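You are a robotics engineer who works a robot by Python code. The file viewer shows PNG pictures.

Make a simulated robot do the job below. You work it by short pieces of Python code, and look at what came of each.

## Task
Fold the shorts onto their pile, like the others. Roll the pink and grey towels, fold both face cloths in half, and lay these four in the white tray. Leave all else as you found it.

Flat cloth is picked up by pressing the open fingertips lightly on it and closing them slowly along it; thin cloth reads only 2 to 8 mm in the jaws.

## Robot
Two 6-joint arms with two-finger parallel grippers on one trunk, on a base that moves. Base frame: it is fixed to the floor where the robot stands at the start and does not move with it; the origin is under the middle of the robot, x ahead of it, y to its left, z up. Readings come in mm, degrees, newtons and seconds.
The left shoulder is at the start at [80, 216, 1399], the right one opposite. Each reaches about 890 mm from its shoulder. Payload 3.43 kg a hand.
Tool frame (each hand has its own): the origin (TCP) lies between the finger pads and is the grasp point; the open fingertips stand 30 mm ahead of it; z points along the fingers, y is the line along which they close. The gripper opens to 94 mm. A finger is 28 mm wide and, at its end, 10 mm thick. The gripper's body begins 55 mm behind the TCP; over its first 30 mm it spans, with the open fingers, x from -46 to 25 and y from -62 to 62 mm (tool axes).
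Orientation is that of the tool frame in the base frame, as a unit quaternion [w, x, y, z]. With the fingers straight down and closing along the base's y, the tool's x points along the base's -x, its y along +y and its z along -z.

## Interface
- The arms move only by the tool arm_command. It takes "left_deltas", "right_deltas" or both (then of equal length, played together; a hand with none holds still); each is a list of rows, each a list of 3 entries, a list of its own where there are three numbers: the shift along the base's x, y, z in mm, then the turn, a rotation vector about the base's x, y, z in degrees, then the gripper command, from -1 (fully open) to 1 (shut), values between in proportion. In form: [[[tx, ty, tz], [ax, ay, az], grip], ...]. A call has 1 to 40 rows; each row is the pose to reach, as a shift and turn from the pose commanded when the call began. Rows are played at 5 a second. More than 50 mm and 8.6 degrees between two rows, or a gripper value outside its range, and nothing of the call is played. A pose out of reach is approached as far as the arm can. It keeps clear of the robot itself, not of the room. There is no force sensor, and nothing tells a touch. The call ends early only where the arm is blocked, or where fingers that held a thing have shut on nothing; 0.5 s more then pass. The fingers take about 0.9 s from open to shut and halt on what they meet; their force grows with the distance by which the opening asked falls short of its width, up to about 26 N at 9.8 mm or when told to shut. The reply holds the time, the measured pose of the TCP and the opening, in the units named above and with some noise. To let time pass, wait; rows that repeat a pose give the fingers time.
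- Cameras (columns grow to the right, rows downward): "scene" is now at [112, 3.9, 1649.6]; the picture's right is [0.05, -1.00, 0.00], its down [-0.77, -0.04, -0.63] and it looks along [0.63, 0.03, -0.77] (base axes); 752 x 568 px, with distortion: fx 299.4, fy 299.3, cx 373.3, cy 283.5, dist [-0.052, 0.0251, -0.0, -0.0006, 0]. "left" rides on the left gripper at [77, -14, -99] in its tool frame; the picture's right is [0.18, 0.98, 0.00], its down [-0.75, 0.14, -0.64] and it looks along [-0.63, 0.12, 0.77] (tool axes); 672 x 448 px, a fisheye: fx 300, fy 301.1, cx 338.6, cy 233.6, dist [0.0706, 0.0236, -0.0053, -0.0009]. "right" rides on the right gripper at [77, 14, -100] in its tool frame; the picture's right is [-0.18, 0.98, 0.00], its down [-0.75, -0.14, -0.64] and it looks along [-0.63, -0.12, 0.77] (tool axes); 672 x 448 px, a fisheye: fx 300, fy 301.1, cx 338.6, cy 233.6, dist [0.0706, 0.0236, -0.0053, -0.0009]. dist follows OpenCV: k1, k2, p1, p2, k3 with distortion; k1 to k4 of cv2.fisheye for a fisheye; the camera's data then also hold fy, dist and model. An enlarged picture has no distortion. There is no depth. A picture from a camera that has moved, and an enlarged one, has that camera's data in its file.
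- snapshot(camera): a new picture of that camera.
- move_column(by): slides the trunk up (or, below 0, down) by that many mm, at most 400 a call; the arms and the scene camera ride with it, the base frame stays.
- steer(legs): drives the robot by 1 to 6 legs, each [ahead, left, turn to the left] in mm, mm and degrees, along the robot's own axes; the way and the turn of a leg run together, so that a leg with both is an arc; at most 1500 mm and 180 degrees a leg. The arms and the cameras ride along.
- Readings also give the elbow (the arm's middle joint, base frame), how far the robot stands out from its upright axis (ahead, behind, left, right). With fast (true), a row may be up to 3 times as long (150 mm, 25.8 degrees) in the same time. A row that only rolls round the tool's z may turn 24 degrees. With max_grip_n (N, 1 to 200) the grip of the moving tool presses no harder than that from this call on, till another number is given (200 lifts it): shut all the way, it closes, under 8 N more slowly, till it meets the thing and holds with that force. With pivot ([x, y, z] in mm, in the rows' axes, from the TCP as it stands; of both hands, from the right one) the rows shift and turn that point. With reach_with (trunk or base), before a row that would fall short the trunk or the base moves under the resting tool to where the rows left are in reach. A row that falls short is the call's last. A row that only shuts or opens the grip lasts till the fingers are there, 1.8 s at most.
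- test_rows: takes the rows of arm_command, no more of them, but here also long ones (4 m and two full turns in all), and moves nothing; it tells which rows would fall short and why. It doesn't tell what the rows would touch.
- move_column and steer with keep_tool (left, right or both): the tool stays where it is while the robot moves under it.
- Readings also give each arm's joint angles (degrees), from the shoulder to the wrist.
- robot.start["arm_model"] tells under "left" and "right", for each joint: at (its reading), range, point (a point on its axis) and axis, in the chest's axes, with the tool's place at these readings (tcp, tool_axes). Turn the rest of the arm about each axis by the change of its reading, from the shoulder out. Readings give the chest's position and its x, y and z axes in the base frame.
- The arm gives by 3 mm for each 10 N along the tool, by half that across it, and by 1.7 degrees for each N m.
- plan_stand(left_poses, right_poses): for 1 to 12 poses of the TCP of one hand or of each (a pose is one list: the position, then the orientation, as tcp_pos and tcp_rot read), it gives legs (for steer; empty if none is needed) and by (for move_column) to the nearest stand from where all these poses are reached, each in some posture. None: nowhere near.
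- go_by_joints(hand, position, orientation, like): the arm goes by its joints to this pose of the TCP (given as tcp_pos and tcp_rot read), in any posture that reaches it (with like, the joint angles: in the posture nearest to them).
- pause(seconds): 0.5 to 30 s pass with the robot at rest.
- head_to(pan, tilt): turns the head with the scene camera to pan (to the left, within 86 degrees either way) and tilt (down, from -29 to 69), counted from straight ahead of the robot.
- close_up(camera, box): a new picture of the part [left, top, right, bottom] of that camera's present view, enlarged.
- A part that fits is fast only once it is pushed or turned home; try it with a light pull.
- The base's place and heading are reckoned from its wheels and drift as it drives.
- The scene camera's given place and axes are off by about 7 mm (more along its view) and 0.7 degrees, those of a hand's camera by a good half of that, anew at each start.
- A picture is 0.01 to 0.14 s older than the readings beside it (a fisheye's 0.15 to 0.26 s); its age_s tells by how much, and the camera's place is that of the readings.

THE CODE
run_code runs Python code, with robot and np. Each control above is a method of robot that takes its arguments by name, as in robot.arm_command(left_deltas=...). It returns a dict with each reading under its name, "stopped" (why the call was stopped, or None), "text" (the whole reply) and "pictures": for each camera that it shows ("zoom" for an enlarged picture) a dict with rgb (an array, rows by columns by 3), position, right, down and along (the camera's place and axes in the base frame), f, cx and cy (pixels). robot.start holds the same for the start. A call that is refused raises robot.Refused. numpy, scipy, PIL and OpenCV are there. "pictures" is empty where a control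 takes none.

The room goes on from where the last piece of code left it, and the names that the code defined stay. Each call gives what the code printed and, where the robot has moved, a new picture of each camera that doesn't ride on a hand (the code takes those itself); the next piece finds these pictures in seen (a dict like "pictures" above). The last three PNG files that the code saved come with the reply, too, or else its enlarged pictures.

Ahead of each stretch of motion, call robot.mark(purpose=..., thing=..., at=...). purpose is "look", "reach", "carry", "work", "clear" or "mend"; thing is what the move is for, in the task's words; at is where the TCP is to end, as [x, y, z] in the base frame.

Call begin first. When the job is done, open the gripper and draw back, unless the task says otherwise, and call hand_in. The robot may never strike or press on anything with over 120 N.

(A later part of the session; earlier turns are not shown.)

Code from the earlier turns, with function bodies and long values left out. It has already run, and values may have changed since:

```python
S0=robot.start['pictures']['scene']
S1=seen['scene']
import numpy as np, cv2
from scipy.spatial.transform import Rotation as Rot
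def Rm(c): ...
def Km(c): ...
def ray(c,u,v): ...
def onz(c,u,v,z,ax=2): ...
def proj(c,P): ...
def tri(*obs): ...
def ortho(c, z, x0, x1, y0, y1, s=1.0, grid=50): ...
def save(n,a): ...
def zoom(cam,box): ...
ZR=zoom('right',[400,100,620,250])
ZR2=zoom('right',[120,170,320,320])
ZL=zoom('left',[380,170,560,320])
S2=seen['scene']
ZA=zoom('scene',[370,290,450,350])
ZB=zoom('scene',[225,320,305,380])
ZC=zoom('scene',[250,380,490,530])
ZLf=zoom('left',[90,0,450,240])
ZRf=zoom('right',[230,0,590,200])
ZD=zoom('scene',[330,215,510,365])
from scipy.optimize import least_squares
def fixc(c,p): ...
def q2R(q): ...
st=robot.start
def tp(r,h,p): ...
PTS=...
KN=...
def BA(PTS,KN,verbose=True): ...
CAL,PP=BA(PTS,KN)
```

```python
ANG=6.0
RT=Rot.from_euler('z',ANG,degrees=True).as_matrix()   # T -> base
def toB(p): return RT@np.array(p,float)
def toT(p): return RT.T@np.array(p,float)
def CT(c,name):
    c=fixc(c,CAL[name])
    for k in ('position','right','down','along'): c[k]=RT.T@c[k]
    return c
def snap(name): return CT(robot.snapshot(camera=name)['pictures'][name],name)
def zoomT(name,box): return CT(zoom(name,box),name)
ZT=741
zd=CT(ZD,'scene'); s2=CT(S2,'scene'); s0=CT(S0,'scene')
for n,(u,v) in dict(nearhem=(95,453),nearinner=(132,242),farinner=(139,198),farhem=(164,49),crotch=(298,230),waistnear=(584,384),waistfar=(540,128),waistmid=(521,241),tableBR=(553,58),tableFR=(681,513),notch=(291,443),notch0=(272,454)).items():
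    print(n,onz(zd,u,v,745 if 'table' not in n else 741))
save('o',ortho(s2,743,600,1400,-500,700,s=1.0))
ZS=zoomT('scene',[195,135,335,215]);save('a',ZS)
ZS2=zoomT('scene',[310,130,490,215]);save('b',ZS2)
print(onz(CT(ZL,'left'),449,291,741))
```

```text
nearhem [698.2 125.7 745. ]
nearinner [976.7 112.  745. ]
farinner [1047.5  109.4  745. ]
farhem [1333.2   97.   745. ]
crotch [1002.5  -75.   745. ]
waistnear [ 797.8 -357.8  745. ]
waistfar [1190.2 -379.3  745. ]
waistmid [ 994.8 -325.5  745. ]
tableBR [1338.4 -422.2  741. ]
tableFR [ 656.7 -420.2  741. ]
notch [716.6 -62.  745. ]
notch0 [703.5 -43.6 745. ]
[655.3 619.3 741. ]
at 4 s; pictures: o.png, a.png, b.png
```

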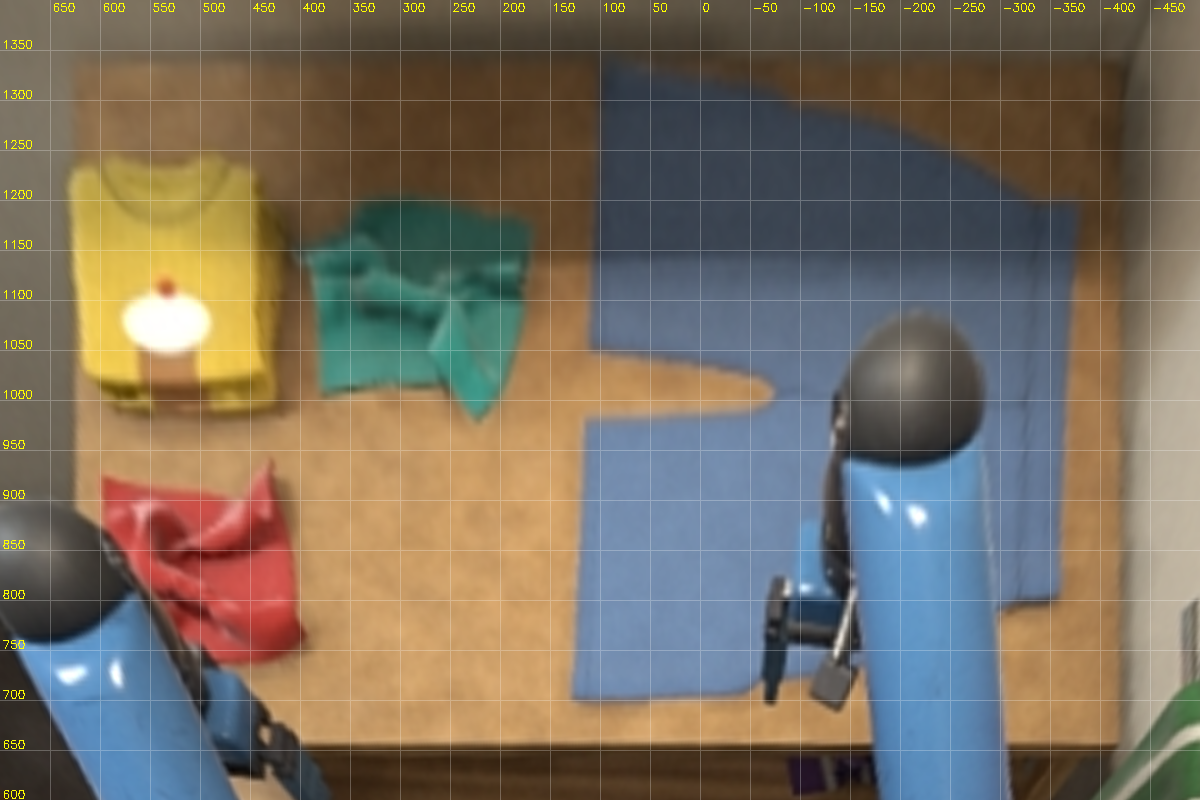

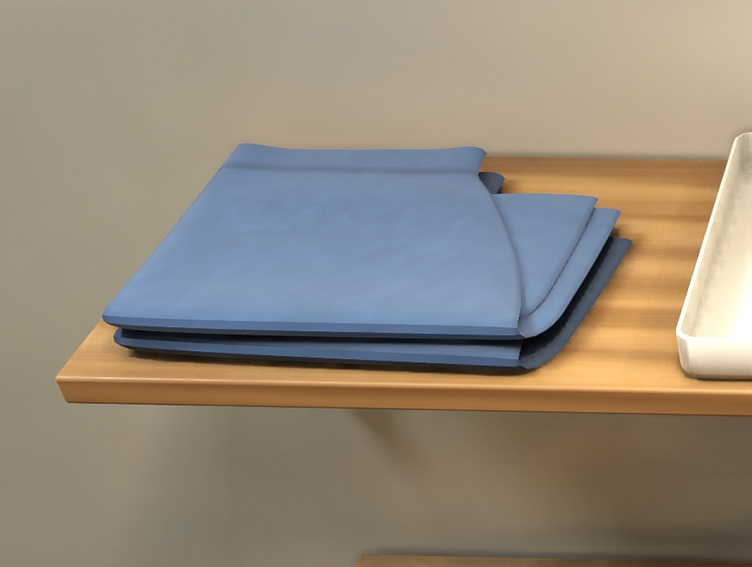

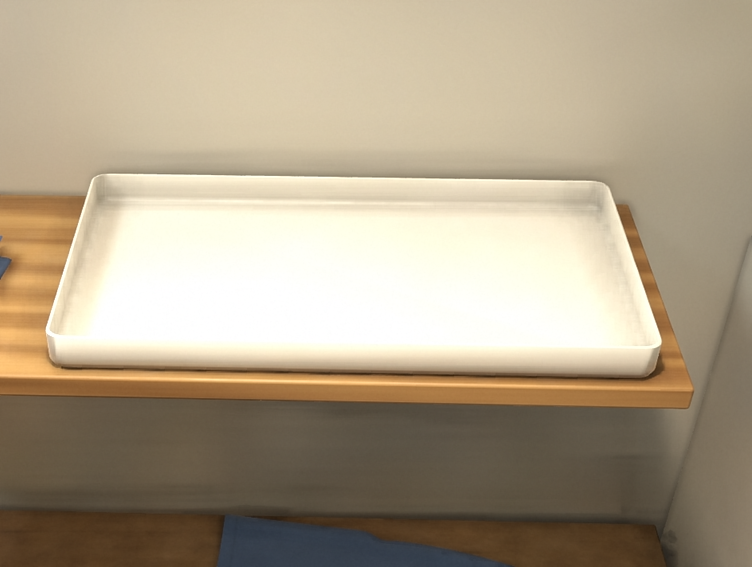

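```python
zc=CT(ZC,'scene'); zlf=CT(ZLf,'left'); zrf=CT(ZRf,'right')
print('leg foot',onz(zc,62,130,0),onz(zc,72,128,0),onz(zlf,583,378,0),onz(zlf,165,342,0))
print('low shelf left corner',tri((zc,53,107),(zlf,556,390)))
print('tray corner',tri((zc,476,100),(zlf,262,385)),tri((zc,306,94),(zlf,395,393)))
print('wheel',tri((zc,180,486),(zlf,442,8)),tri((zc,265,436),(zlf,362,42)), tri((zc,265,436),(zrf,25,14)))
print('base top pt',tri((zc,321,441),(zlf,278,5)))
for z in (150,200,250,300): print(z,onz(zc,320,430,z),onz(zc,450,450,z),onz(zlf,310,28,z))
for wall in (1340,1350):
    P=onz(ZS2,628,205,wall,0); print('shelf back',P)
    z=P[2]
    print(' FR',onz(ZS2,693,391,z),' FL',onz(ZS,56,379,z),' FR low',onz(ZS2,690,408,onz(ZS2,693,391,z)[0],0))
print('wall skirting', onz(s2,100,305,0),onz(s2,180,308,0))
zl=CT(ZL,'left'); print(onz(zl,520,352,0),onz(zl,600,358,0),onz(zl,450,355,0))
```

```text
leg foot [693.8 604.    0. ] [697.9 587.1   0. ] [694.1 603.9   0. ] [ 695.4 -391.6    0. ]
low shelf left corner (array([594.9, 472.2, 410.2]), [13.9, 13.9])
tray corner (array([ 729. , -124.8,  127.1]), [3.6, 3.6]) (array([727.3, 163. , 121.4]), [0.7, 0.7])
wheel (array([204. , 270.6, 149.6]), [3.2, 3.2]) (array([253.1, 165.9, 192.6]), [0.6, 0.6]) (array([288.4, -15. , 638.3]), [151.7, 151.7])
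base top pt (array([246.1,  87.5, 263. ]), [1.7, 1.7])
150 [266.7  97.8 150. ] [252.  -74.9 150. ] [237.6  87.  150. ]
200 [261.7  94.7 200. ] [247.6 -72.3 200. ] [248.1 101.8 200. ]
250 [256.8  91.6 250. ] [243.1 -69.7 250. ] [258.6 116.7 250. ]
300 [251.8  88.5 300. ] [238.6 -67.1 300. ] [269.1 131.5 300. ]
shelf back [1340.  -308.3 1125.8]
 FR [1002.2 -305.5 1125.8]  FL [1002.8  614.9 1125.8]  FR low [1002.2 -307.  1110.4]
shelf back [1350.  -310.8 1121.5]
 FR [1009.5 -308.  1121.5]  FL [1010.1  619.9 1121.5]  FR low [1009.5 -309.6 1105.9]
wall skirting [1350.7 2027.     0. ] [1347.9 1426.     0. ]
[1336.6 1452.7    0. ] [1338.8 1586.8    0. ] [1352.1 1345.4    0. ]
at 4 s; pictures: none, as the robot has not moved
```

```python
lib2='''
AM=robot.start['arm_model']
JI=[0,1,3,4,5,6]
def fk(h,q):
    m=AM[h]; R=np.eye(3); t=np.zeros(3); pts=[]; axs=[]
    for k,i in enumerate(JI):
        a=np.array(m['axis'][i]); a=a/np.linalg.norm(a); p=np.array(m['point'][i])
        pts.append(R@p+t); axs.append(R@a)
        th=np.radians(q[k]-m['at'][i]); K=np.array([[0,-a[2],a[1]],[a[2],0,-a[0]],[-a[1],a[0],0]])
        Ri=np.eye(3)+np.sin(th)*K+(1-np.cos(th))*K@K
        t=t+R@(p-Ri@p); R=R@Ri
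    return R@np.array(m['tcp'])+t, R@np.array(m['tool_axes']).T, np.array(pts), np.array(axs)
LIM=np.array([AM['left']['range'][i] for i in JI])
def ik(h,P,R,stand,q0):
    # stand=(u,v,heading in T, chest z); P,R in T
    Rc=Rot.from_euler('z',stand[2],degrees=True).as_matrix(); o=np.array([stand[0],stand[1],stand[3]])
    Pc=Rc.T@(np.array(P)-o); Rr=Rc.T@R; q=np.array(q0,float)
    for it in range(80):
        p,Rt,pts,ax=fk(h,q); e=np.r_[Pc-p,200*Rot.from_matrix(Rr@Rt.T).as_rotvec()]
        if np.linalg.norm(e)<0.2: break
        J=np.vstack([np.cross(ax,p-pts).T,200*ax.T])
        dq=np.degrees(J.T@np.linalg.solve(J@J.T+25*np.eye(6),e)); dq*=min(1,15/np.abs(dq).max())
        q=np.clip(q+dq,LIM[:,0],LIM[:,1])
    return q,np.linalg.norm(e),pts@Rc.T+o
D0=np.array([[-1,0,0],[0,1,0],[0,0,-1.]])
def Ori(yaw=0,tilt=0,roll=0):
    return Rot.from_euler('z',yaw,degrees=True).as_matrix()@Rot.from_euler('y',-tilt,degrees=True).as_matrix()@Rot.from_euler('z',roll,degrees=True).as_matrix()@D0
BOX={'table':([656,-421,0],[1345,620,741]),'shelf':([1008,-308,1106],[1350,619,1122]),'back':([1348,-2000,0],[1500,3000,2500]),
 'wall':([-2000,-700,0],[2000,-432,2500]),'rail1':([-300,-440,1085],[630,-345,1342]),'rail2':([-300,-440,700],[625,-345,1030]),
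 'dining':([-900,495,0],[355,1400,755]),'chair':([200,625,0],[590,1100,930]),'tray':([1030,-290,1122],[1335,255,1155]),'pile':([1025,310,1122],[1310,615,1162])}
def dbox(P,b):
    lo,hi=np.array(b[0]),np.array(b[1]); d=np.maximum(lo-P,P-hi)
    return np.linalg.norm(np.maximum(d,0),axis=-1)+np.minimum(d.max(-1),0)
def body(h,P,R,pts):
    S=[]
    for a,b,r,n in ((pts[1],pts[2],55,'upper'),(pts[2],pts[4],46,'fore')):
        for s in np.linspace(0,1,9): S.append((a+(b-a)*s,r,n))
    S.append((pts[1],85,'shoulder'))
    for z in (-205,-170,-135): S.append((P+R@[0,0,z],42,'wrist'))
    for x in (-46,25):
        for y in (-62,0,62):
            for z in (-55,-85): S.append((P+R@[x,y,z],0,'body'))
    for x in (-46,30):
        for y in (-45,45): S.append((P+R@[x,y,-125],0,'body'))
    sy=-1 if h=='left' else 1
    for x,z in ((89,-90),(107,-112),(83,-132)):
        for y in (-3,33): S.append((P+R@[x,sy*y,z],0,'cam'))
    return S
def clear(h,P,R,pts,skip=()):
    S=body(h,P,R,pts); C=np.array([s[0] for s in S]); r=np.array([s[1] for s in S]); out=[]
    for n,b in BOX.items():
        if n in skip: continue
        d=dbox(C,b)-r; i=d.argmin(); out.append((round(float(d[i])),S[i][2],n))
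    return sorted(out)[:2]
def tipP(c,R):
    # TCP such that the lowest edge of the fingertips' middle is at c
    s=np.sign(R[2,0]) if abs(R[2,0])>0.03 else 0
    return np.array(c,float)-R@np.array([-14*s,0,30])
'''
open('lib2.py','w').write(lib2); exec(lib2)
QL=[26.4,14.4,99.1,0,-113.6,-26.4]; QR=[-18.1,31.4,77.5,0,-108.9,18.1]
for stand in [(400,10,-10,1100),(400,10,-10,1150),(405,0,-6,1100),(390,20,-15,1150)]:
    print(stand)
    for h,c,o in (('left',(1305,58,744),Ori(-8,47)),('right',(1200,-300,744),Ori(-12,47))):
        P=tipP(c,o); q,e,pts=ik(h,P,o,stand,[0,50,40,0,-40,0]); print(' ',h,q,round(e,1),pts[2],clear(h,P,o,pts))
```

```text
(400, 10, -10, 1100)
  left [ -1.5  56.2  37.9  -3.5 -47.1   4.8] 0.2 [831.1 144.3 929.1] [(30, 'cam', 'table'), (55, 'body', 'back')]
  right [ -5.2  45.7  58.3  -6.3 -57.4   8.4] 0.0 [ 725.3 -240.   873.6] [(30, 'cam', 'table'), (44, 'shoulder', 'rail1')]
(400, 10, -10, 1150)
  left [ -1.5  60.9  19.   -4.7 -33.1   6.3] 0.2 [ 844.   141.7 1006.5] [(30, 'cam', 'table'), (55, 'body', 'back')]
  right [ -5.2  45.   50.5  -7.  -49.    9.6] 0.0 [ 722.7 -239.8  920.4] [(30, 'cam', 'table'), (44, 'shoulder', 'rail1')]
(405, 0, -6, 1100)
  left [ -5.1  59.8  30.5  -3.3 -43.4   4.6] 0.0 [832.4 142.  949.9] [(30, 'cam', 'table'), (55, 'body', 'back')]
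  right [ -1.7  41.4  66.4  -6.4 -61.2   8.4] 0.1 [ 728.3 -242.9  852.8] [(30, 'cam', 'table'), (37, 'shoulder', 'rail1')]
(390, 20, -15, 1150)
  left [  3.5  55.9  29.3  -4.2 -38.4   5.7] 0.0 [837.1 143.3 977.7] [(30, 'cam', 'table'), (55, 'body', 'back')]
  right [ -9.8  55.1  31.   -7.8 -39.5  10.7] 0.1 [ 728.2 -237.8  973.2] [(30, 'cam', 'table'), (51, 'shoulder', 'rail1')]
at 4 s; pictures: none, as the robot has not moved
```

```python
lib3='''
from scipy.interpolate import PchipInterpolator
from scipy.spatial.transform import Slerp
CMD={}; LAST={}
OFF=np.zeros(3)
def poseT(r,h): return toT(r[h+'_tcp_pos']), RT.T@q2R(r[h+'_tcp_rot'])
def G(w): return float(np.clip(1-2*w/94.,-1,1))
def sync(r,hands=('left','right')):
    LAST.update(r)
    for h in hands:
        P,R=poseT(r,h); w=CMD[h][2] if h in CMD else 94
        CMD[h]=[P,R,w]
def standT(r=None):
    r=r or LAST; c=toT(r['chest position']); return (c[0],c[1],r['robot x, y, heading'][2]-ANG,c[2])
def qnow(h): return [LAST[h+'_joint angles'][i] for i in JI]
def interp(start,keys):
    # keys: (nrows,P,R,width); None keeps the value
    Ps=[np.array(start[0],float)];Rs=[start[1]];Ws=[start[2]];ts=[0]
    for n,P,R,w in keys:
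        ts.append(ts[-1]+n);Ps.append(Ps[-1] if P is None else np.array(P,float));Rs.append(Rs[-1] if R is None else R);Ws.append(Ws[-1] if w is None else w)
    t=np.arange(1,ts[-1]+1)
    P=PchipInterpolator(ts,np.array(Ps))(t); R=Slerp(ts,Rot.from_matrix(np.array(Rs)))(t).as_matrix(); W=np.interp(t,ts,Ws)
    return [[P[i],R[i],W[i]] for i in range(len(t))]
def rows_of(h,path):
    P0,R0,_=CMD[h]
    return [[(RT@(P-P0)).round(2).tolist(),np.degrees(RT@Rot.from_matrix(R@R0.T).as_rotvec()).round(3).tolist(),round(G(w),4)] for P,R,w in path]
def check(h,path,stand=None,q=None,start=None,skip=(),show=True):
    stand=stand or standT(); q=qnow(h) if q is None else q; prev=start or CMD[h]; worst={}; me=0; ms=0; mr=0; qs=[]; bad=[]
    for i,(P,R,w) in enumerate(path):
        q,e,pts=ik(h,P,R,stand,q); qs.append(q)
        if e>1.5: bad.append((i,round(e)))
        for d,a,b in clear(h,P,R,pts,skip):
            if d<worst.get((a,b),(1e9,))[0]: worst[(a,b)]=(d,i)
        ms=max(ms,np.linalg.norm(P-prev[0])); mr=max(mr,np.degrees(Rot.from_matrix(R@prev[1].T).magnitude())); prev=(P,R)
    qs=np.array(qs)
    if show: print(h,len(path),'rows step',round(ms),round(mr,1),'short',bad[:6],'\\n  q end',qs[-1].round(),'min',qs.min(0).round(),'max',qs.max(0).round(),'dq',np.abs(np.diff(qs,axis=0)).max().round() if len(qs)>1 else 0,'\\n  near',sorted([(v,k) for k,v in worst.items() if v[0]<45])[:5])
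    return qs[-1]
def rep(r):
    s=''
    for h in ('left','right'):
        P,R=poseT(r,h); s+=f"{h} {P.round(1)} err {(P-CMD[h][0]).round(1)} rot {np.degrees(Rot.from_matrix(R@CMD[h][1].T).magnitude()):.1f} w {r[h+'_gripper_width']} q {np.round(qnow(h))}\\n"
    print(s+f"stand {np.round(standT(r),1)} t {r['clock']} stopped {r['stopped']}")
def play(L=None,Rr=None,quiet=False,**kw):
    paths={h:p for h,p in (('left',L),('right',Rr)) if p}
    n=max(len(p) for p in paths.values())
    for h in paths: paths[h]=paths[h]+[paths[h][-1]]*(n-len(paths[h]))
    for a in range(0,n,40):
        r=robot.arm_command(**{h+'_deltas':rows_of(h,p[a:a+40]) for h,p in paths.items()},**kw); LAST.update(r)
        for h,p in paths.items(): CMD[h]=list(p[min(a+39,n-1)])
        if r['stopped']:
            print('STOPPED',r['text']); rep(r); sync(r,tuple(paths)); return r
    extra=[l for l in r['text'].split('\\n') if l.split(':')[0] not in r]
    if extra: print(extra)
    if not quiet: rep(r)
    return r
def K(h,*keys): return interp(CMD[h],keys)
def mark(purpose,thing,P): robot.mark(purpose=purpose,thing=thing,at=toB(P).round().tolist())
def legto(u,v,hd,frm=None):
    s=frm or standT(); dh=np.radians(hd-s[2]); d=Rot.from_euler('z',-s[2],degrees=True).apply([u-s[0],v-s[1],0])[:2]
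    if abs(dh)>1e-3:
        V=np.array([[np.sin(dh),-(1-np.cos(dh))],[1-np.cos(dh),np.sin(dh)]])/dh; d=np.linalg.solve(V,d)
    return [round(float(d[0]),1),round(float(d[1]),1),round(float(np.degrees(dh)),2)]
def drive(*targets,**kw):
    legs=[];s=standT()
    for t in targets: legs.append(legto(*t,frm=s)); s=t
    r=robot.steer(legs=legs,**kw); sync(r); 
    if r['stopped']: print(r['text'])
    rep(r); return r
def column(z,**kw):
    r=robot.move_column(by=round(z-standT()[3],1),**kw); sync(r)
    if r['stopped']: print(r['text'])
    rep(r); return r
def ride(pose,a,b):
    # where a pose ends when the chest goes from stand a to stand b
    Rz=Rot.from_euler('z',b[2]-a[2],degrees=True).as_matrix()
    return [Rz@(np.array(pose[0])-[a[0],a[1],a[3]])+[b[0],b[1],b[3]],Rz@pose[1]]+list(pose[2:])
'''
open('lib3.py','w').write(lib3); exec(lib3)
sync(robot.start); print(standT())
ST1=(395,15,-12,1135)
oL=Ori(-6,46); oR=Ori(-12,46)
preL=[np.array([1030,70,865.]),oL,50]; preR=[np.array([1010,-255,865.]),oR,50]
aL=ride(preL,ST1,standT()); aR=ride(preR,ST1,standT()); print(aL[0],aR[0])
pL=K('left',(9,*aL)); pR=K('right',(9,*aR))
qL=check('left',pL); qR=check('right',pR)
s0_=standT()
for f in np.linspace(0,1,6):
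    s=(s0_[0]+(ST1[0]-s0_[0])*f,s0_[1]+(ST1[1]-s0_[1])*f,s0_[2]+(ST1[2]-s0_[2])*f,1135)
    out=[]
    for h,a,q in (('left',aL,qL),('right',aR,qR)):
        P,R,_=ride(a,s0_,s); _,e,pts=ik(h,P,R,s,q); out.append(clear(h,P,R,pts))
    print(round(f,1),out)
print(robot.test_rows(left_deltas=rows_of('left',pL),right_deltas=rows_of('right',pR))['text'])
```

```text
(np.float64(0.40826160447407467), np.float64(0.05764080422976593), -6.0, np.float64(1398.3999999999999))
[ 626.2  121.1 1128.4] [ 640.3 -204.2 1128.4]
left 9 rows step 36 5.2 short [] 
  q end [ -7.  17. 120.  -9. -92.   9.] min [  -7.   13.  104.   -9. -113.  -22.] max [ 23.  17. 120.   4. -92.   9.] dq 4.0 
  near []
right 9 rows step 21 5.1 short [] 
  q end [-10.  24. 109.  -8. -87.   8.] min [ -17.   24.   83.   -8. -108.    8.] max [-10.  30. 109.  -2. -87.  17.] dq 5.0 
  near []
0.0 [[(168, 'body', 'table'), (268, 'upper', 'dining')], [(37, 'shoulder', 'rail1'), (72, 'upper', 'rail2')]]
0.2 [[(144, 'cam', 'table'), (270, 'upper', 'dining')], [(39, 'shoulder', 'rail1'), (73, 'upper', 'rail2')]]
0.4 [[(122, 'cam', 'table'), (277, 'upper', 'dining')], [(41, 'shoulder', 'rail1'), (73, 'upper', 'rail2')]]
0.6 [[(109, 'fore', 'table'), (221, 'body', 'shelf')], [(43, 'shoulder', 'rail1'), (74, 'upper', 'rail2')]]
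0.8 [[(49, 'upper', 'table'), (165, 'body', 'shelf')], [(45, 'shoulder', 'rail1'), (74, 'upper', 'rail2')]]
1.0 [[(4, 'upper', 'table'), (113, 'fore', 'shelf')], [(36, 'upper', 'table'), (47, 'shoulder', 'rail1')]]
every row is in reach
at 4 s; pictures: scene
```

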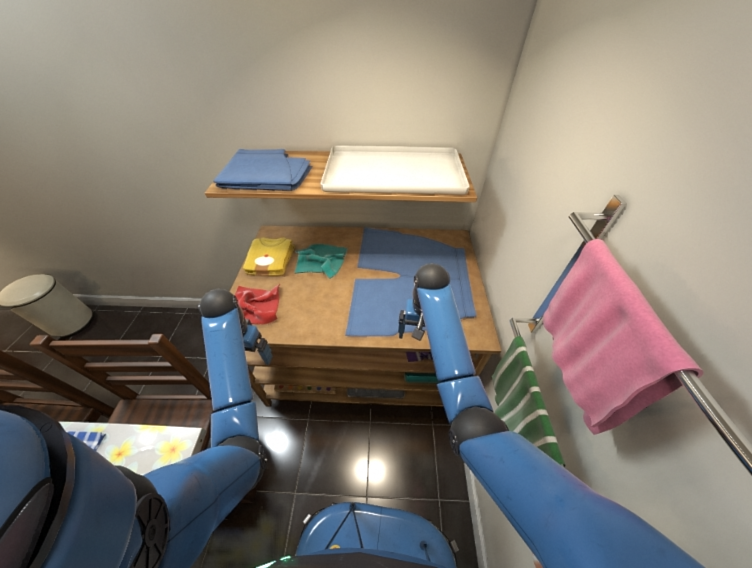

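```python
ST1=(395,25,-12,1135)
preL=[np.array([1160,65,850.]),oL,50]; preR=[np.array([1090,-255,850.]),oR,50]
aL=ride(preL,ST1,standT()); aR=ride(preR,ST1,standT()); print(aL[0],aR[0])
pL=K('left',(10,*aL)); pR=K('right',(10,*aR))
qL=check('left',pL); qR=check('right',pR)
s0_=standT(); ok=True
for f in np.linspace(0,1,6):
    s=(s0_[0]+(ST1[0]-s0_[0])*f,s0_[1]+(ST1[1]-s0_[1])*f,s0_[2]+(ST1[2]-s0_[2])*f,1135)
    out=[]
    for h,a,q in (('left',aL,qL),('right',aR,qR)):
        P,R,_=ride(a,s0_,s); _,e,pts=ik(h,P,R,s,q); out.append(clear(h,P,R,pts)); ok&=out[-1][0][0]>25
    print(round(f,1),out)
if ok:
    mark('reach','shorts',preL[0])
    play(pL,pR)
    column(1135)
    drive(ST1[:3])
```

```text
[ 757.   119.8 1113.4] [ 720.9 -205.8 1113.4]
left 10 rows step 38 4.6 short [] 
  q end [ -4.  33.  90.  -7. -77.   8.] min [  -4.   15.   90.   -7. -112.  -22.] max [ 23.  33. 103.   3. -77.   8.] dq 5.0 
  near []
right 10 rows step 22 4.6 short [] 
  q end [-10.  33.  89.  -7. -77.   8.] min [ -17.   31.   80.   -7. -107.    8.] max [-10.  33.  89.  -1. -77.  17.] dq 4.0 
  near []
0.0 [[(110, 'cam', 'table'), (286, 'upper', 'dining')], [(37, 'shoulder', 'rail1'), (73, 'upper', 'rail2')]]
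0.2 [[(107, 'cam', 'table'), (255, 'body', 'shelf')], [(41, 'shoulder', 'rail1'), (75, 'upper', 'rail2')]]
0.4 [[(107, 'cam', 'table'), (199, 'body', 'shelf')], [(45, 'shoulder', 'rail1'), (77, 'upper', 'rail2')]]
0.6 [[(82, 'upper', 'table'), (147, 'fore', 'shelf')], [(49, 'shoulder', 'rail1'), (79, 'upper', 'rail2')]]
0.8 [[(55, 'upper', 'table'), (90, 'fore', 'shelf')], [(53, 'shoulder', 'rail1'), (78, 'upper', 'rail2')]]
1.0 [[(55, 'upper', 'table'), (68, 'fore', 'shelf')], [(57, 'shoulder', 'rail1'), (57, 'upper', 'table')]]
left [ 757.3  119.8 1113.4] err [ 0.2 -0.   0. ] rot 0.3 w 49.6 q [ -4.  33.  90.  -7. -78.   8.]
right [ 720.6 -205.4 1113.8] err [-0.3  0.3  0.4] rot 0.3 w 50.2 q [-10.  33.  89.  -7. -77.   8.]
stand [   0.3    0.4   -6.  1398.4] t 6.5 stopped None
left [756.7 119.5 850.7] err [0. 0. 0.] rot 0.0 w 49.6 q [ -4.  33.  90.  -7. -78.   8.]
right [ 720.9 -206.4  850.7] err [0. 0. 0.] rot 0.0 w 50.2 q [ -9.  34.  89.  -7. -77.   8.]
stand [   0.     0.    -6.  1135.2] t 10.3 stopped None
left [1145.8   60.7  850.9] err [0. 0. 0.] rot 0.0 w 49.6 q [ -4.  33.  90.  -7. -78.   8.]
right [1073.6 -258.8  850.8] err [0. 0. 0.] rot 0.0 w 50.2 q [-10.  33.  89.  -7. -77.   8.]
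stand [ 380.3   26.1  -12.4 1135.1] t 14.5 stopped None
at 15 s; pictures: scene
```

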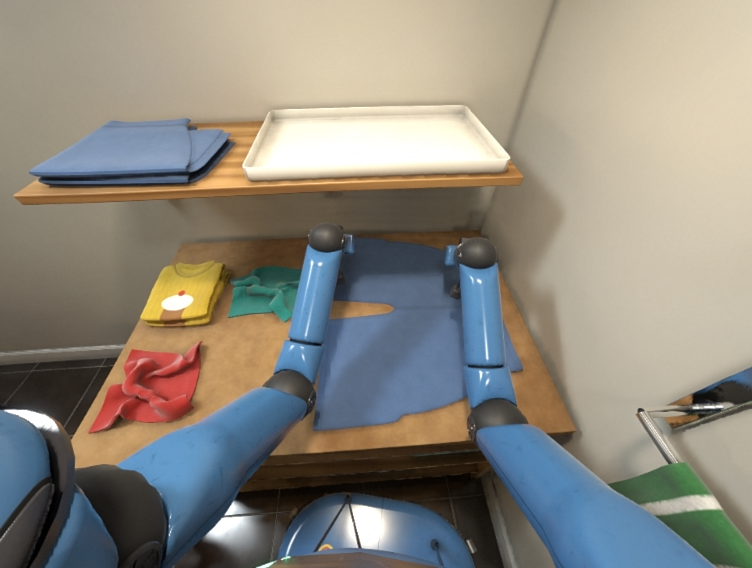

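```python
S3raw=seen['scene']; s3=CT(S3raw,'scene')
L3raw=robot.snapshot(camera='left')['pictures']['left']; R3raw=robot.snapshot(camera='right')['pictures']['right']
l3=CT(L3raw,'left'); r3=CT(R3raw,'right')
save('a',np.hstack([l3['rgb'],r3['rgb']]))
Z3raw=zoom('scene',[290,215,590,450]); z3=CT(Z3raw,'scene'); save('b',z3)
save('o',ortho(s3,743,600,1400,-500,700,s=1.0))
```

```text
at 15 s; pictures: a.png, b.png, o.png
```

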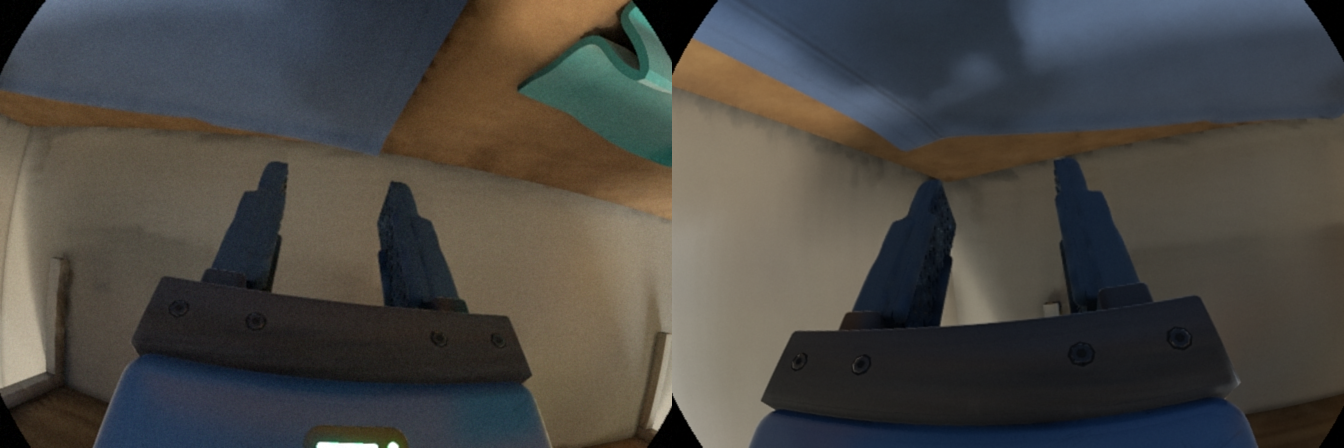

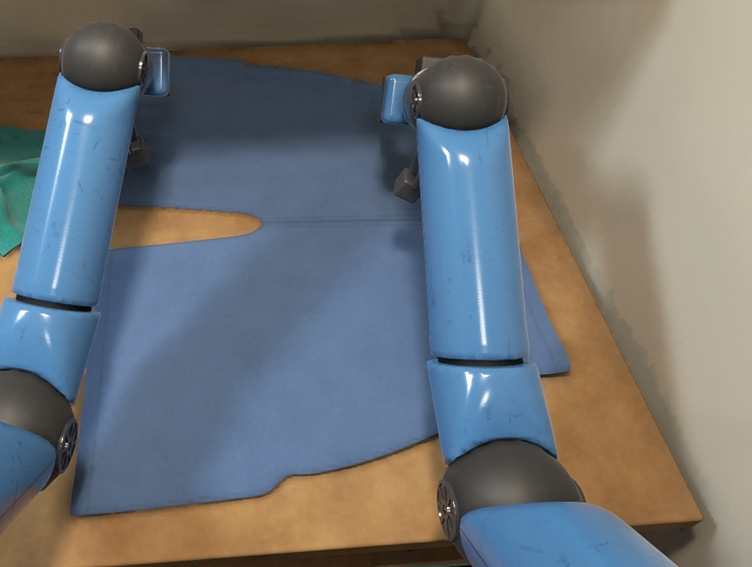

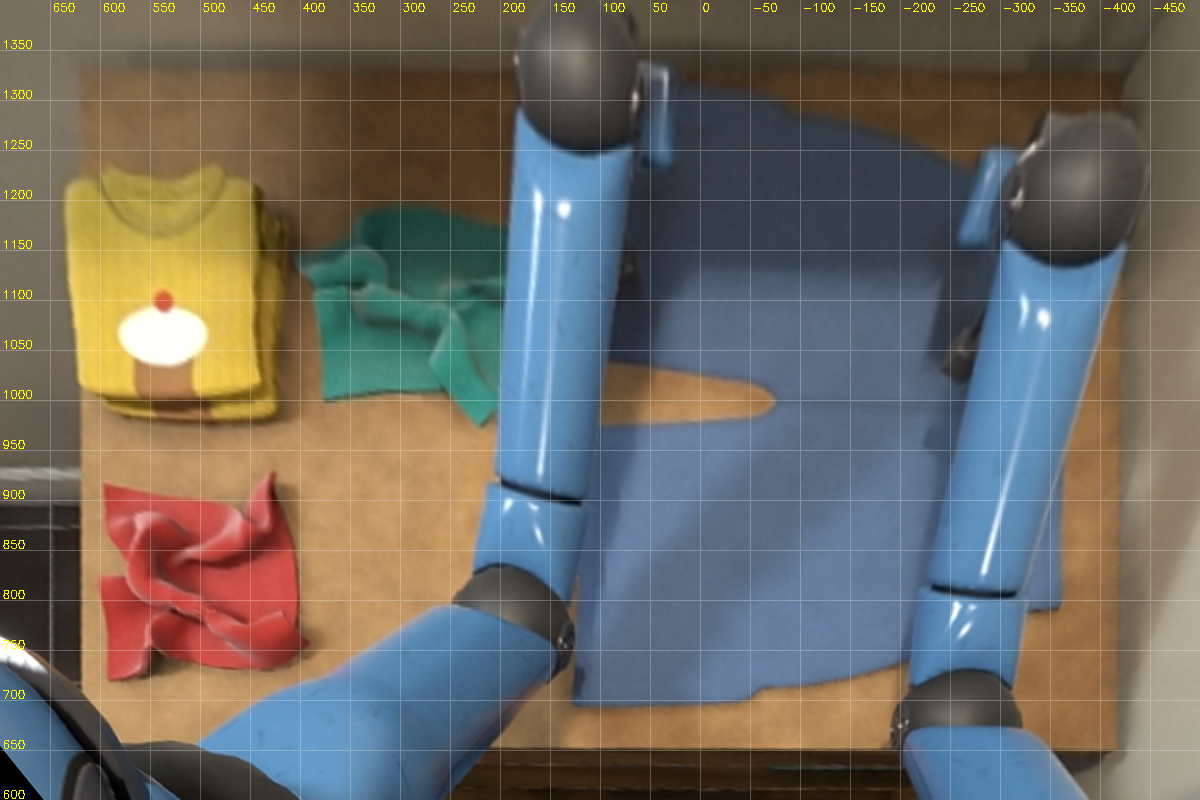

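```python
ZL3=zoom('left',[330,40,570,200]); save('a',ZL3)
ZR3=zoom('right',[170,70,410,230]); save('b',ZR3)
Z3b=zoom('scene',[70,230,340,450]); save('c',Z3b)
```

```text
at 15 s; pictures: a.png, b.png, c.png
```

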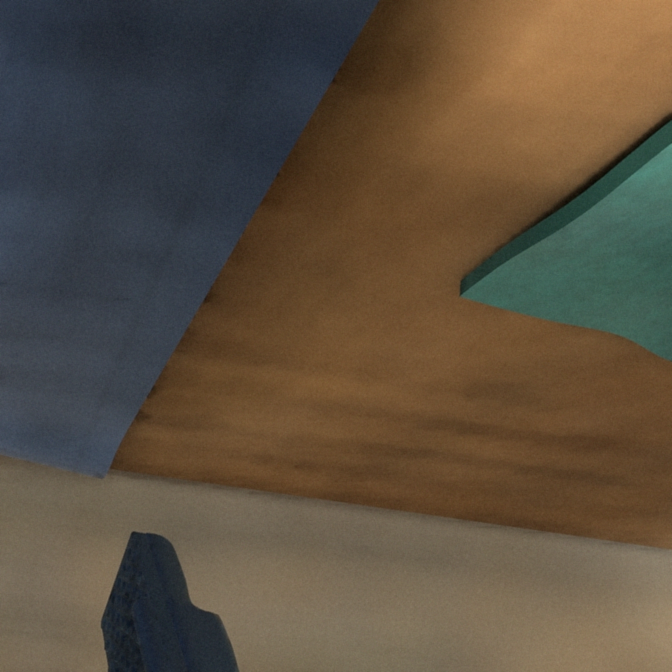

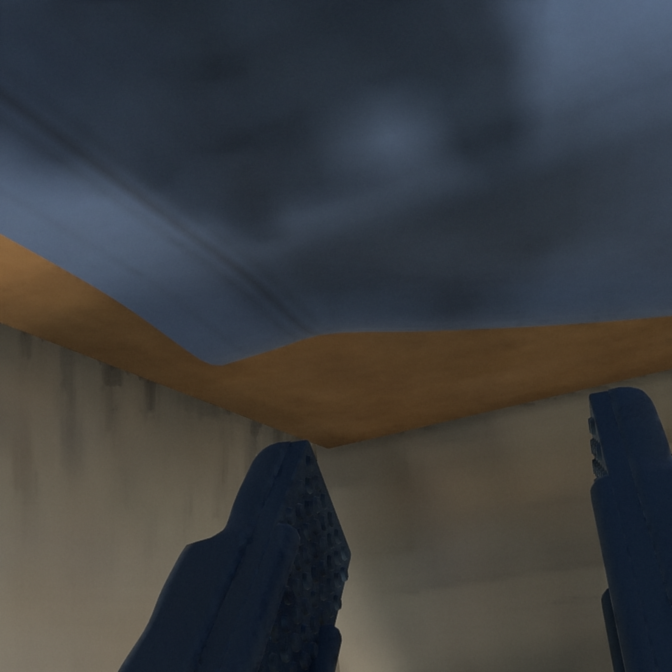

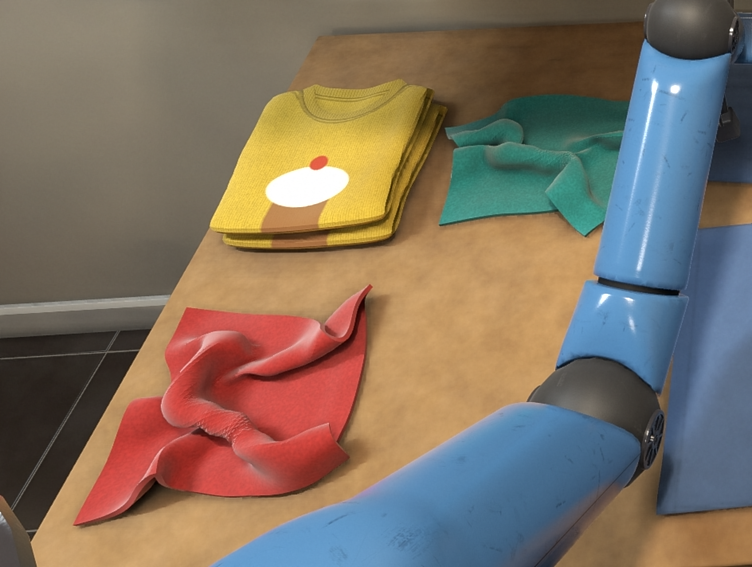

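```python
def shiftc(c,o):
    c=dict(c); Rz=Rot.from_euler('z',o[2],degrees=True).as_matrix(); ctr=np.array([400,0,0.])
    c['position']=Rz@(c['position']-ctr)+ctr+[o[0],o[1],0]
    for k in('right','down','along'): c[k]=Rz@c[k]
    return c
for c in (S3raw,L3raw,R3raw,Z3raw,ZL3,ZR3,Z3b): c['stand']=1
def BA2(PTS,KN,ns,verbose=True):
    names=list(PTS); n0=18+3*ns
    x0=[np.zeros(n0)]+[tri(*[(c,u,v) for _,c,u,v in PTS[n][1]])[0] for n in names]
    idx={'s':0,'l':6,'r':12}
    def cam(x,k,c):
        c2=fixc(c,x[idx[k]:idx[k]+6]); s=c.get('stand',0)
        return shiftc(c2,x[15+3*s:18+3*s]) if s else c2
    def res(x,show=False):
        out=[x[0:3]/0.5,x[3:6]/6,x[6:9]/0.3,x[9:12]/4,x[12:15]/0.3,x[15:18]/4,x[18:n0]/np.tile([20,20,2],ns)]
        for i,n in enumerate(names):
            P=x[n0+3*i:n0+3+3*i]; con,obs=PTS[n]; e=[]
            if con=='z0': out.append([P[2]/0.5])
            for k,c,u,v in obs:
                d=proj(cam(x,k,c),P)[0]-[u,v]; dist=np.linalg.norm(P-c['position'])
                out.append(d/np.hypot(1.0,c['f']*0.7/dist)); e.append(d.round(1).tolist())
            if show: print(n,toT(P).round(1),e)
        for k,c,u,v,P in KN:
            d=proj(fixc(c,x[idx[k]:idx[k]+6]),P)[0]-[u,v]; dist=np.linalg.norm(P-c['position'])
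            out.append(d/np.hypot(1.0,c['f']*1.0/dist))
        return np.concatenate(out)
    s=least_squares(res,np.concatenate(x0),loss='soft_l1')
    if verbose: res(s.x,True)
    return {'scene':s.x[:6],'left':s.x[6:12],'right':s.x[12:18]},s.x[18:n0]
P2={k:(v[0],list(v[1])) for k,v in PTS.items()}
P2['hem'][1].append(('s',Z3raw,72,515))
P2['tcR'][1].append(('s',Z3raw,702,520))
P2['g1'][1].append(('s',Z3b,441,223)); P2['g2'][1].append(('s',Z3b,587,235))
P2['farhem']=(None,[('s',ZD,164,49),('s',Z0_1,149,58),('l',ZL3,104,477)])
P2['g3']=(None,[('s',ZD,102,127),('s',Z0_1,86,146),('s',Z0_2,667,104),('l',ZL3,461,294)])
P2['waistfar']=(None,[('s',ZD,540,128),('s',Z0_1,557,119),('r',ZR3,211,365)])
P2['tBR']=(None,[('s',ZD,553,58),('s',Z0_1,568,43),('r',ZR3,329,448),('s',Z3raw,466,38)])
P2['waistnear']=(None,[('s',ZD,584,384),('s',Z0_1,618,386),('s',Z3raw,570,372)])
P2['crotch']=(None,[('s',ZD,298,230),('s',Z0_1,307,245),('s',Z3raw,263,224)])
P2['tBL']=(None,[('s',Z0_2,218,19),('s',Z3b,318,37)])
P2['red1']=(None,[('s',Z0_2,125,331),('s',Z3b,187,308)])
P2['shFR']=(None,[('s',S0,448,175),('s',S3raw,523,177)])
P2['shFL']=(None,[('s',S0,168,188),('s',S3raw,14,197)])
CAL2,off=BA2(P2,KN,1)
np.set_printoptions(precision=2);print(CAL2,off);np.set_printoptions(precision=1)
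```

```text
A [299.3  39.8   0. ] [[0.3, 0.0], [0.4, 0.7], [-0.3, -0.6]]
B [ 299.6 -292.9   -0. ] [[0.1, -0.5], [-0.4, -0.1], [0.4, -0.3]]
C [299.1 371.1  -0. ] [[0.2, -0.4], [0.2, -0.4]]
D [631.9  38.7   0. ] [[0.2, 0.2], [0.2, 0.5], [0.0, -0.3]]
E [ 631.9 -292.8   -0. ] [[-0.7, 0.2], [-0.4, -0.2], [-0.2, 0.7]]
F [630.9 371.1  -0. ] [[-0.4, -0.1], [-0.3, 0.2], [-0.2, -0.2]]
G [630.6 703.2   0. ] [[0.2, -0.2], [-0.1, 0.1]]
hem [698.2 125.2 743.9] [[0.1, -0.3], [0.4, 0.6], [0.2, 0.0], [0.1, -0.8], [0.1, -1.1]]
tcR [ 656.7 -420.7  740.2] [[-1.1, 0.2], [-0.1, 0.2], [0.9, 0.9], [0.6, -2.7], [1.2, 0.6]]
g1 [1003.5  376.4  741.7] [[0.1, -0.1], [-0.2, 0.3], [-0.5, 0.5]]
g2 [981.5 220.1 738.1] [[-0.2, 1.0], [0.3, 0.7], [-0.1, 0.6], [-0.4, -0.8]]
rail [ 626.3 -370.3 1324.1] [[-0.1, -0.8], [0.3, 0.7], [0.2, -0.2]]
farhem [1322.    95.8  749.1] [[0.2, 0.2], [-0.3, -0.2], [-0.1, -0.0]]
g3 [1174.   164.4  742.2] [[0.3, -1.8], [0.7, -0.7], [-0.7, 0.7], [0.2, -0.6]]
waistfar [1177.1 -375.8  753.3] [[0.2, 0.4], [-0.1, -0.1], [0.2, 0.1]]
tBR [1334.7 -422.7  740.5] [[0.8, 0.2], [-0.8, -0.2], [-0.7, 0.0], [-1.0, -0.3]]
waistnear [ 796.  -358.3  746.4] [[0.4, 0.2], [-0.7, 0.2], [0.3, -0.3]]
crotch [997.4 -75.4 748. ] [[0.3, 0.0], [0.1, -0.1], [-0.3, 0.1]]
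tBL [1317.9  613.   749.1] [[0.1, 0.3], [-0.1, -0.4]]
red1 [910.4 587.7 752.2] [[0.0, 0.1], [-0.0, -0.1]]
shFR [1017.6 -308.1 1118.5] [[0.2, 1.7], [-0.1, -0.6]]
shFL [1011.5  620.6 1115.4] [[-0.0, 0.2], [0.0, -0.1]]
{'scene': array([  0.2 ,  -0.04,  -0.16,  -4.85, -10.93,  -2.45]), 'left': array([-0.01, -0.06, -0.1 ,  1.98, -5.6 , -2.08]), 'right': array([ 0.36, -0.03, -0.46,  4.61, -4.05, 11.34])} [ 4.39 -1.24  0.26]
at 15 s; pictures: none, as the robot has not moved
```

```python
CAL=CAL2; ZT=740
l3=CT(L3raw,'left'); r3=CT(R3raw,'right'); s3=CT(S3raw,'scene'); z3=CT(Z3raw,'scene')
a=ortho(l3,747,1100,1380,-150,200,s=1.7); b=ortho(r3,748,1100,1380,-450,-100,s=1.7)
save('a',np.hstack([a,b]))
save('b',ortho(z3,746,650,1380,-450,200,s=1.3))
```

```text
at 15 s; pictures: a.png, b.png
```

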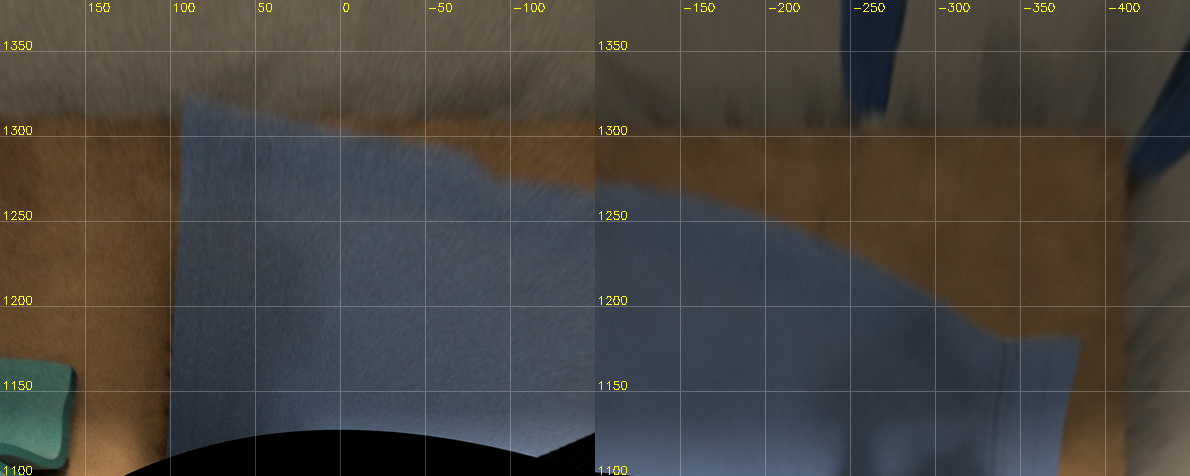

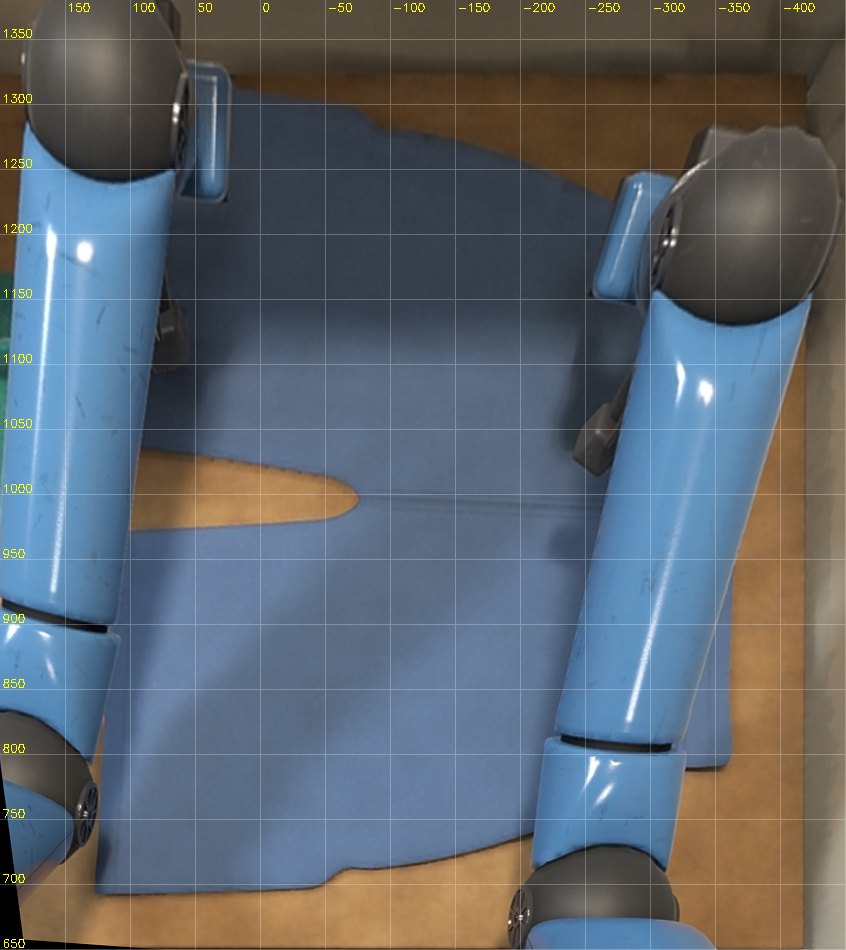

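```python
oL=Ori(-8,46); oR=Ori(-17,46)
gL=tipP((1295,52,743),oL); gR=tipP((1187,-292,743),oR)
pL=K('left',(6,gL+[-6,0,22],oL,50),(4,gL,oL,50)); pR=K('right',(6,gR+[-6,0,22],oR,50),(4,gR,oR,50))
check('left',pL);check('right',pR)
t=robot.test_rows(left_deltas=rows_of('left',pL),right_deltas=rows_of('right',pR))['text'];print(t)
if 'every row' in t:
    mark('reach','shorts',gL); play(pL,pR)
    l=snap('left'); r_=snap('right'); save('a',np.hstack([l['rgb'],r_['rgb']]))
    save('b',np.hstack([zoom('left',[250,110,430,230])['rgb'],zoom('right',[230,110,410,230])['rgb']]))
```

```text
left 10 rows step 35 0.3 short [] 
  q end [ -1.  64.  15.  -6. -34.   9.] min [ -3.  37.  15.  -6. -72.   7.] max [ -1.  64.  80.  -5. -34.   9.] dq 10.0 
  near [((31, 9), ('cam', 'table'))]
right 10 rows step 27 0.8 short [] 
  q end [ -8.  51.  42. -12. -48.  17.] min [ -9.  36.  42. -12. -73.   9.] max [ -8.  51.  82.  -7. -48.  17.] dq 8.0 
  near [((31, 9), ('cam', 'table'))]
every row is in reach
left [1282.7   53.7  774. ] err [-0.5  0.1  0.1] rot 0.2 w 49.6 q [ -1.  67.   8.  -7. -30.  10.]
right [1176.1 -288.7  774. ] err [ 0.4 -0.2  0.1] rot 0.3 w 50.2 q [ -8.  51.  42. -12. -49.  17.]
stand [ 381.3   26.3  -12.4 1135.2] t 17.1 stopped None
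at 17 s; pictures: scene, a.png, b.png
```

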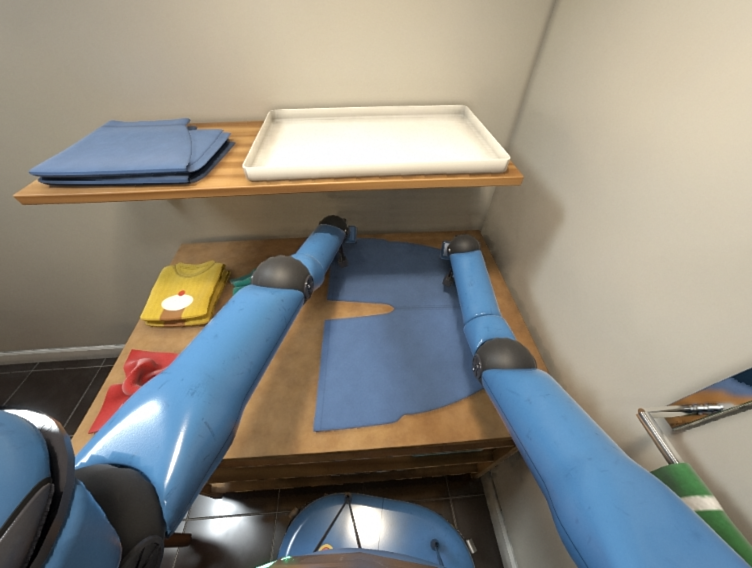

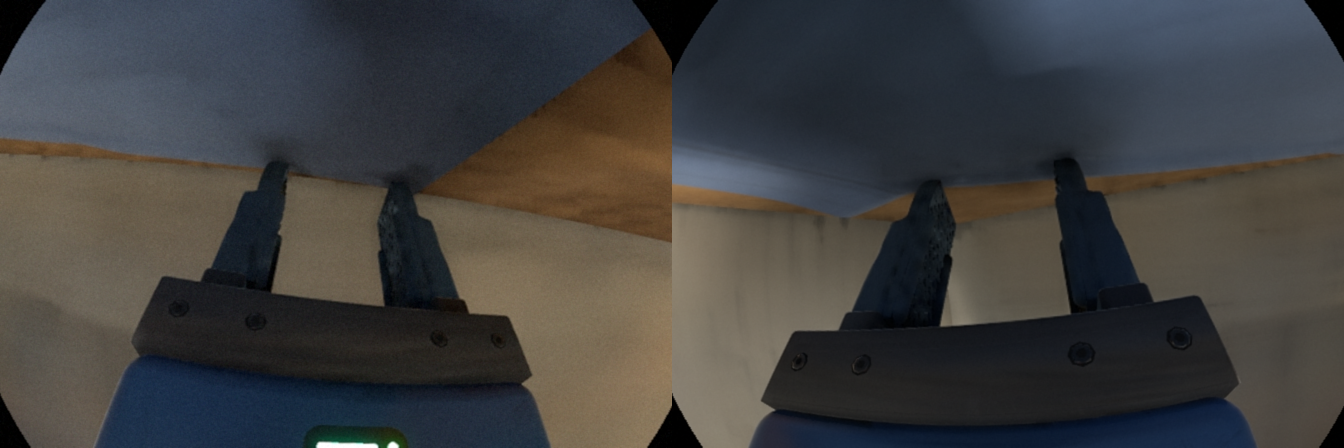

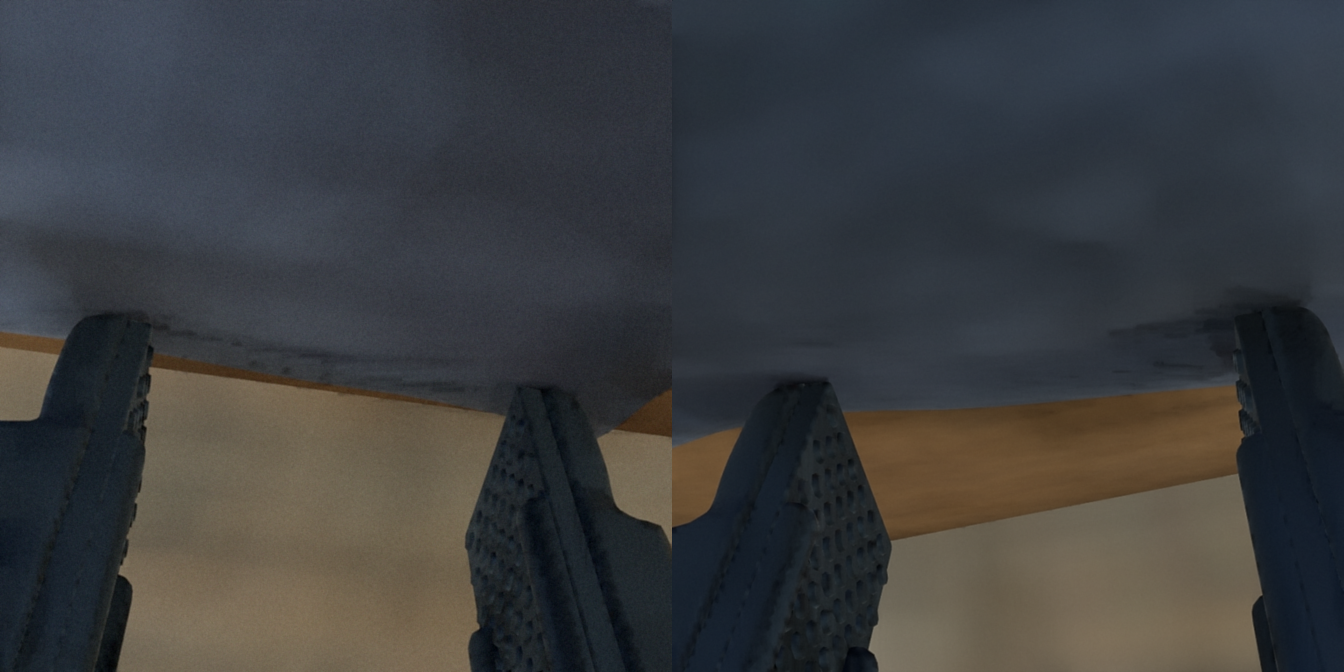

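```python
mark('work','shorts',gL)
dn=np.array([0,0,-2.])
pL=K('left',(2,gL+dn,oL,50),(8,None,None,0),(2,None,None,0)); pR=K('right',(2,gR+dn,oR,50),(8,None,None,0),(2,None,None,0))
play(pL,pR)
def hands(n='a',box=None):
    global l,r_
    l=snap('left'); r_=snap('right'); save(n,np.hstack([l['rgb'],r_['rgb']]))
def hz(n='b',bl=[250,110,430,250],br=[230,110,410,250]):
    global zl_,zr_
    zl_=zoomT('left',bl); zr_=zoomT('right',br)
    save(n,np.hstack([zl_['rgb'],zr_['rgb']]))
hands();hz()
```

```text
left [1281.4   53.2  772.7] err [-1.9 -0.5  0.8] rot 0.5 w 2.2 q [ -1.  67.   8.  -7. -29.  10.]
right [1175.6 -287.4  773.2] err [-0.1  1.2  1.3] rot 0.3 w 2.2 q [ -8.  51.  42. -12. -48.  17.]
stand [ 380.3   26.4  -12.4 1135.6] t 23.4 stopped None
at 23 s; pictures: scene, a.png, b.png
```

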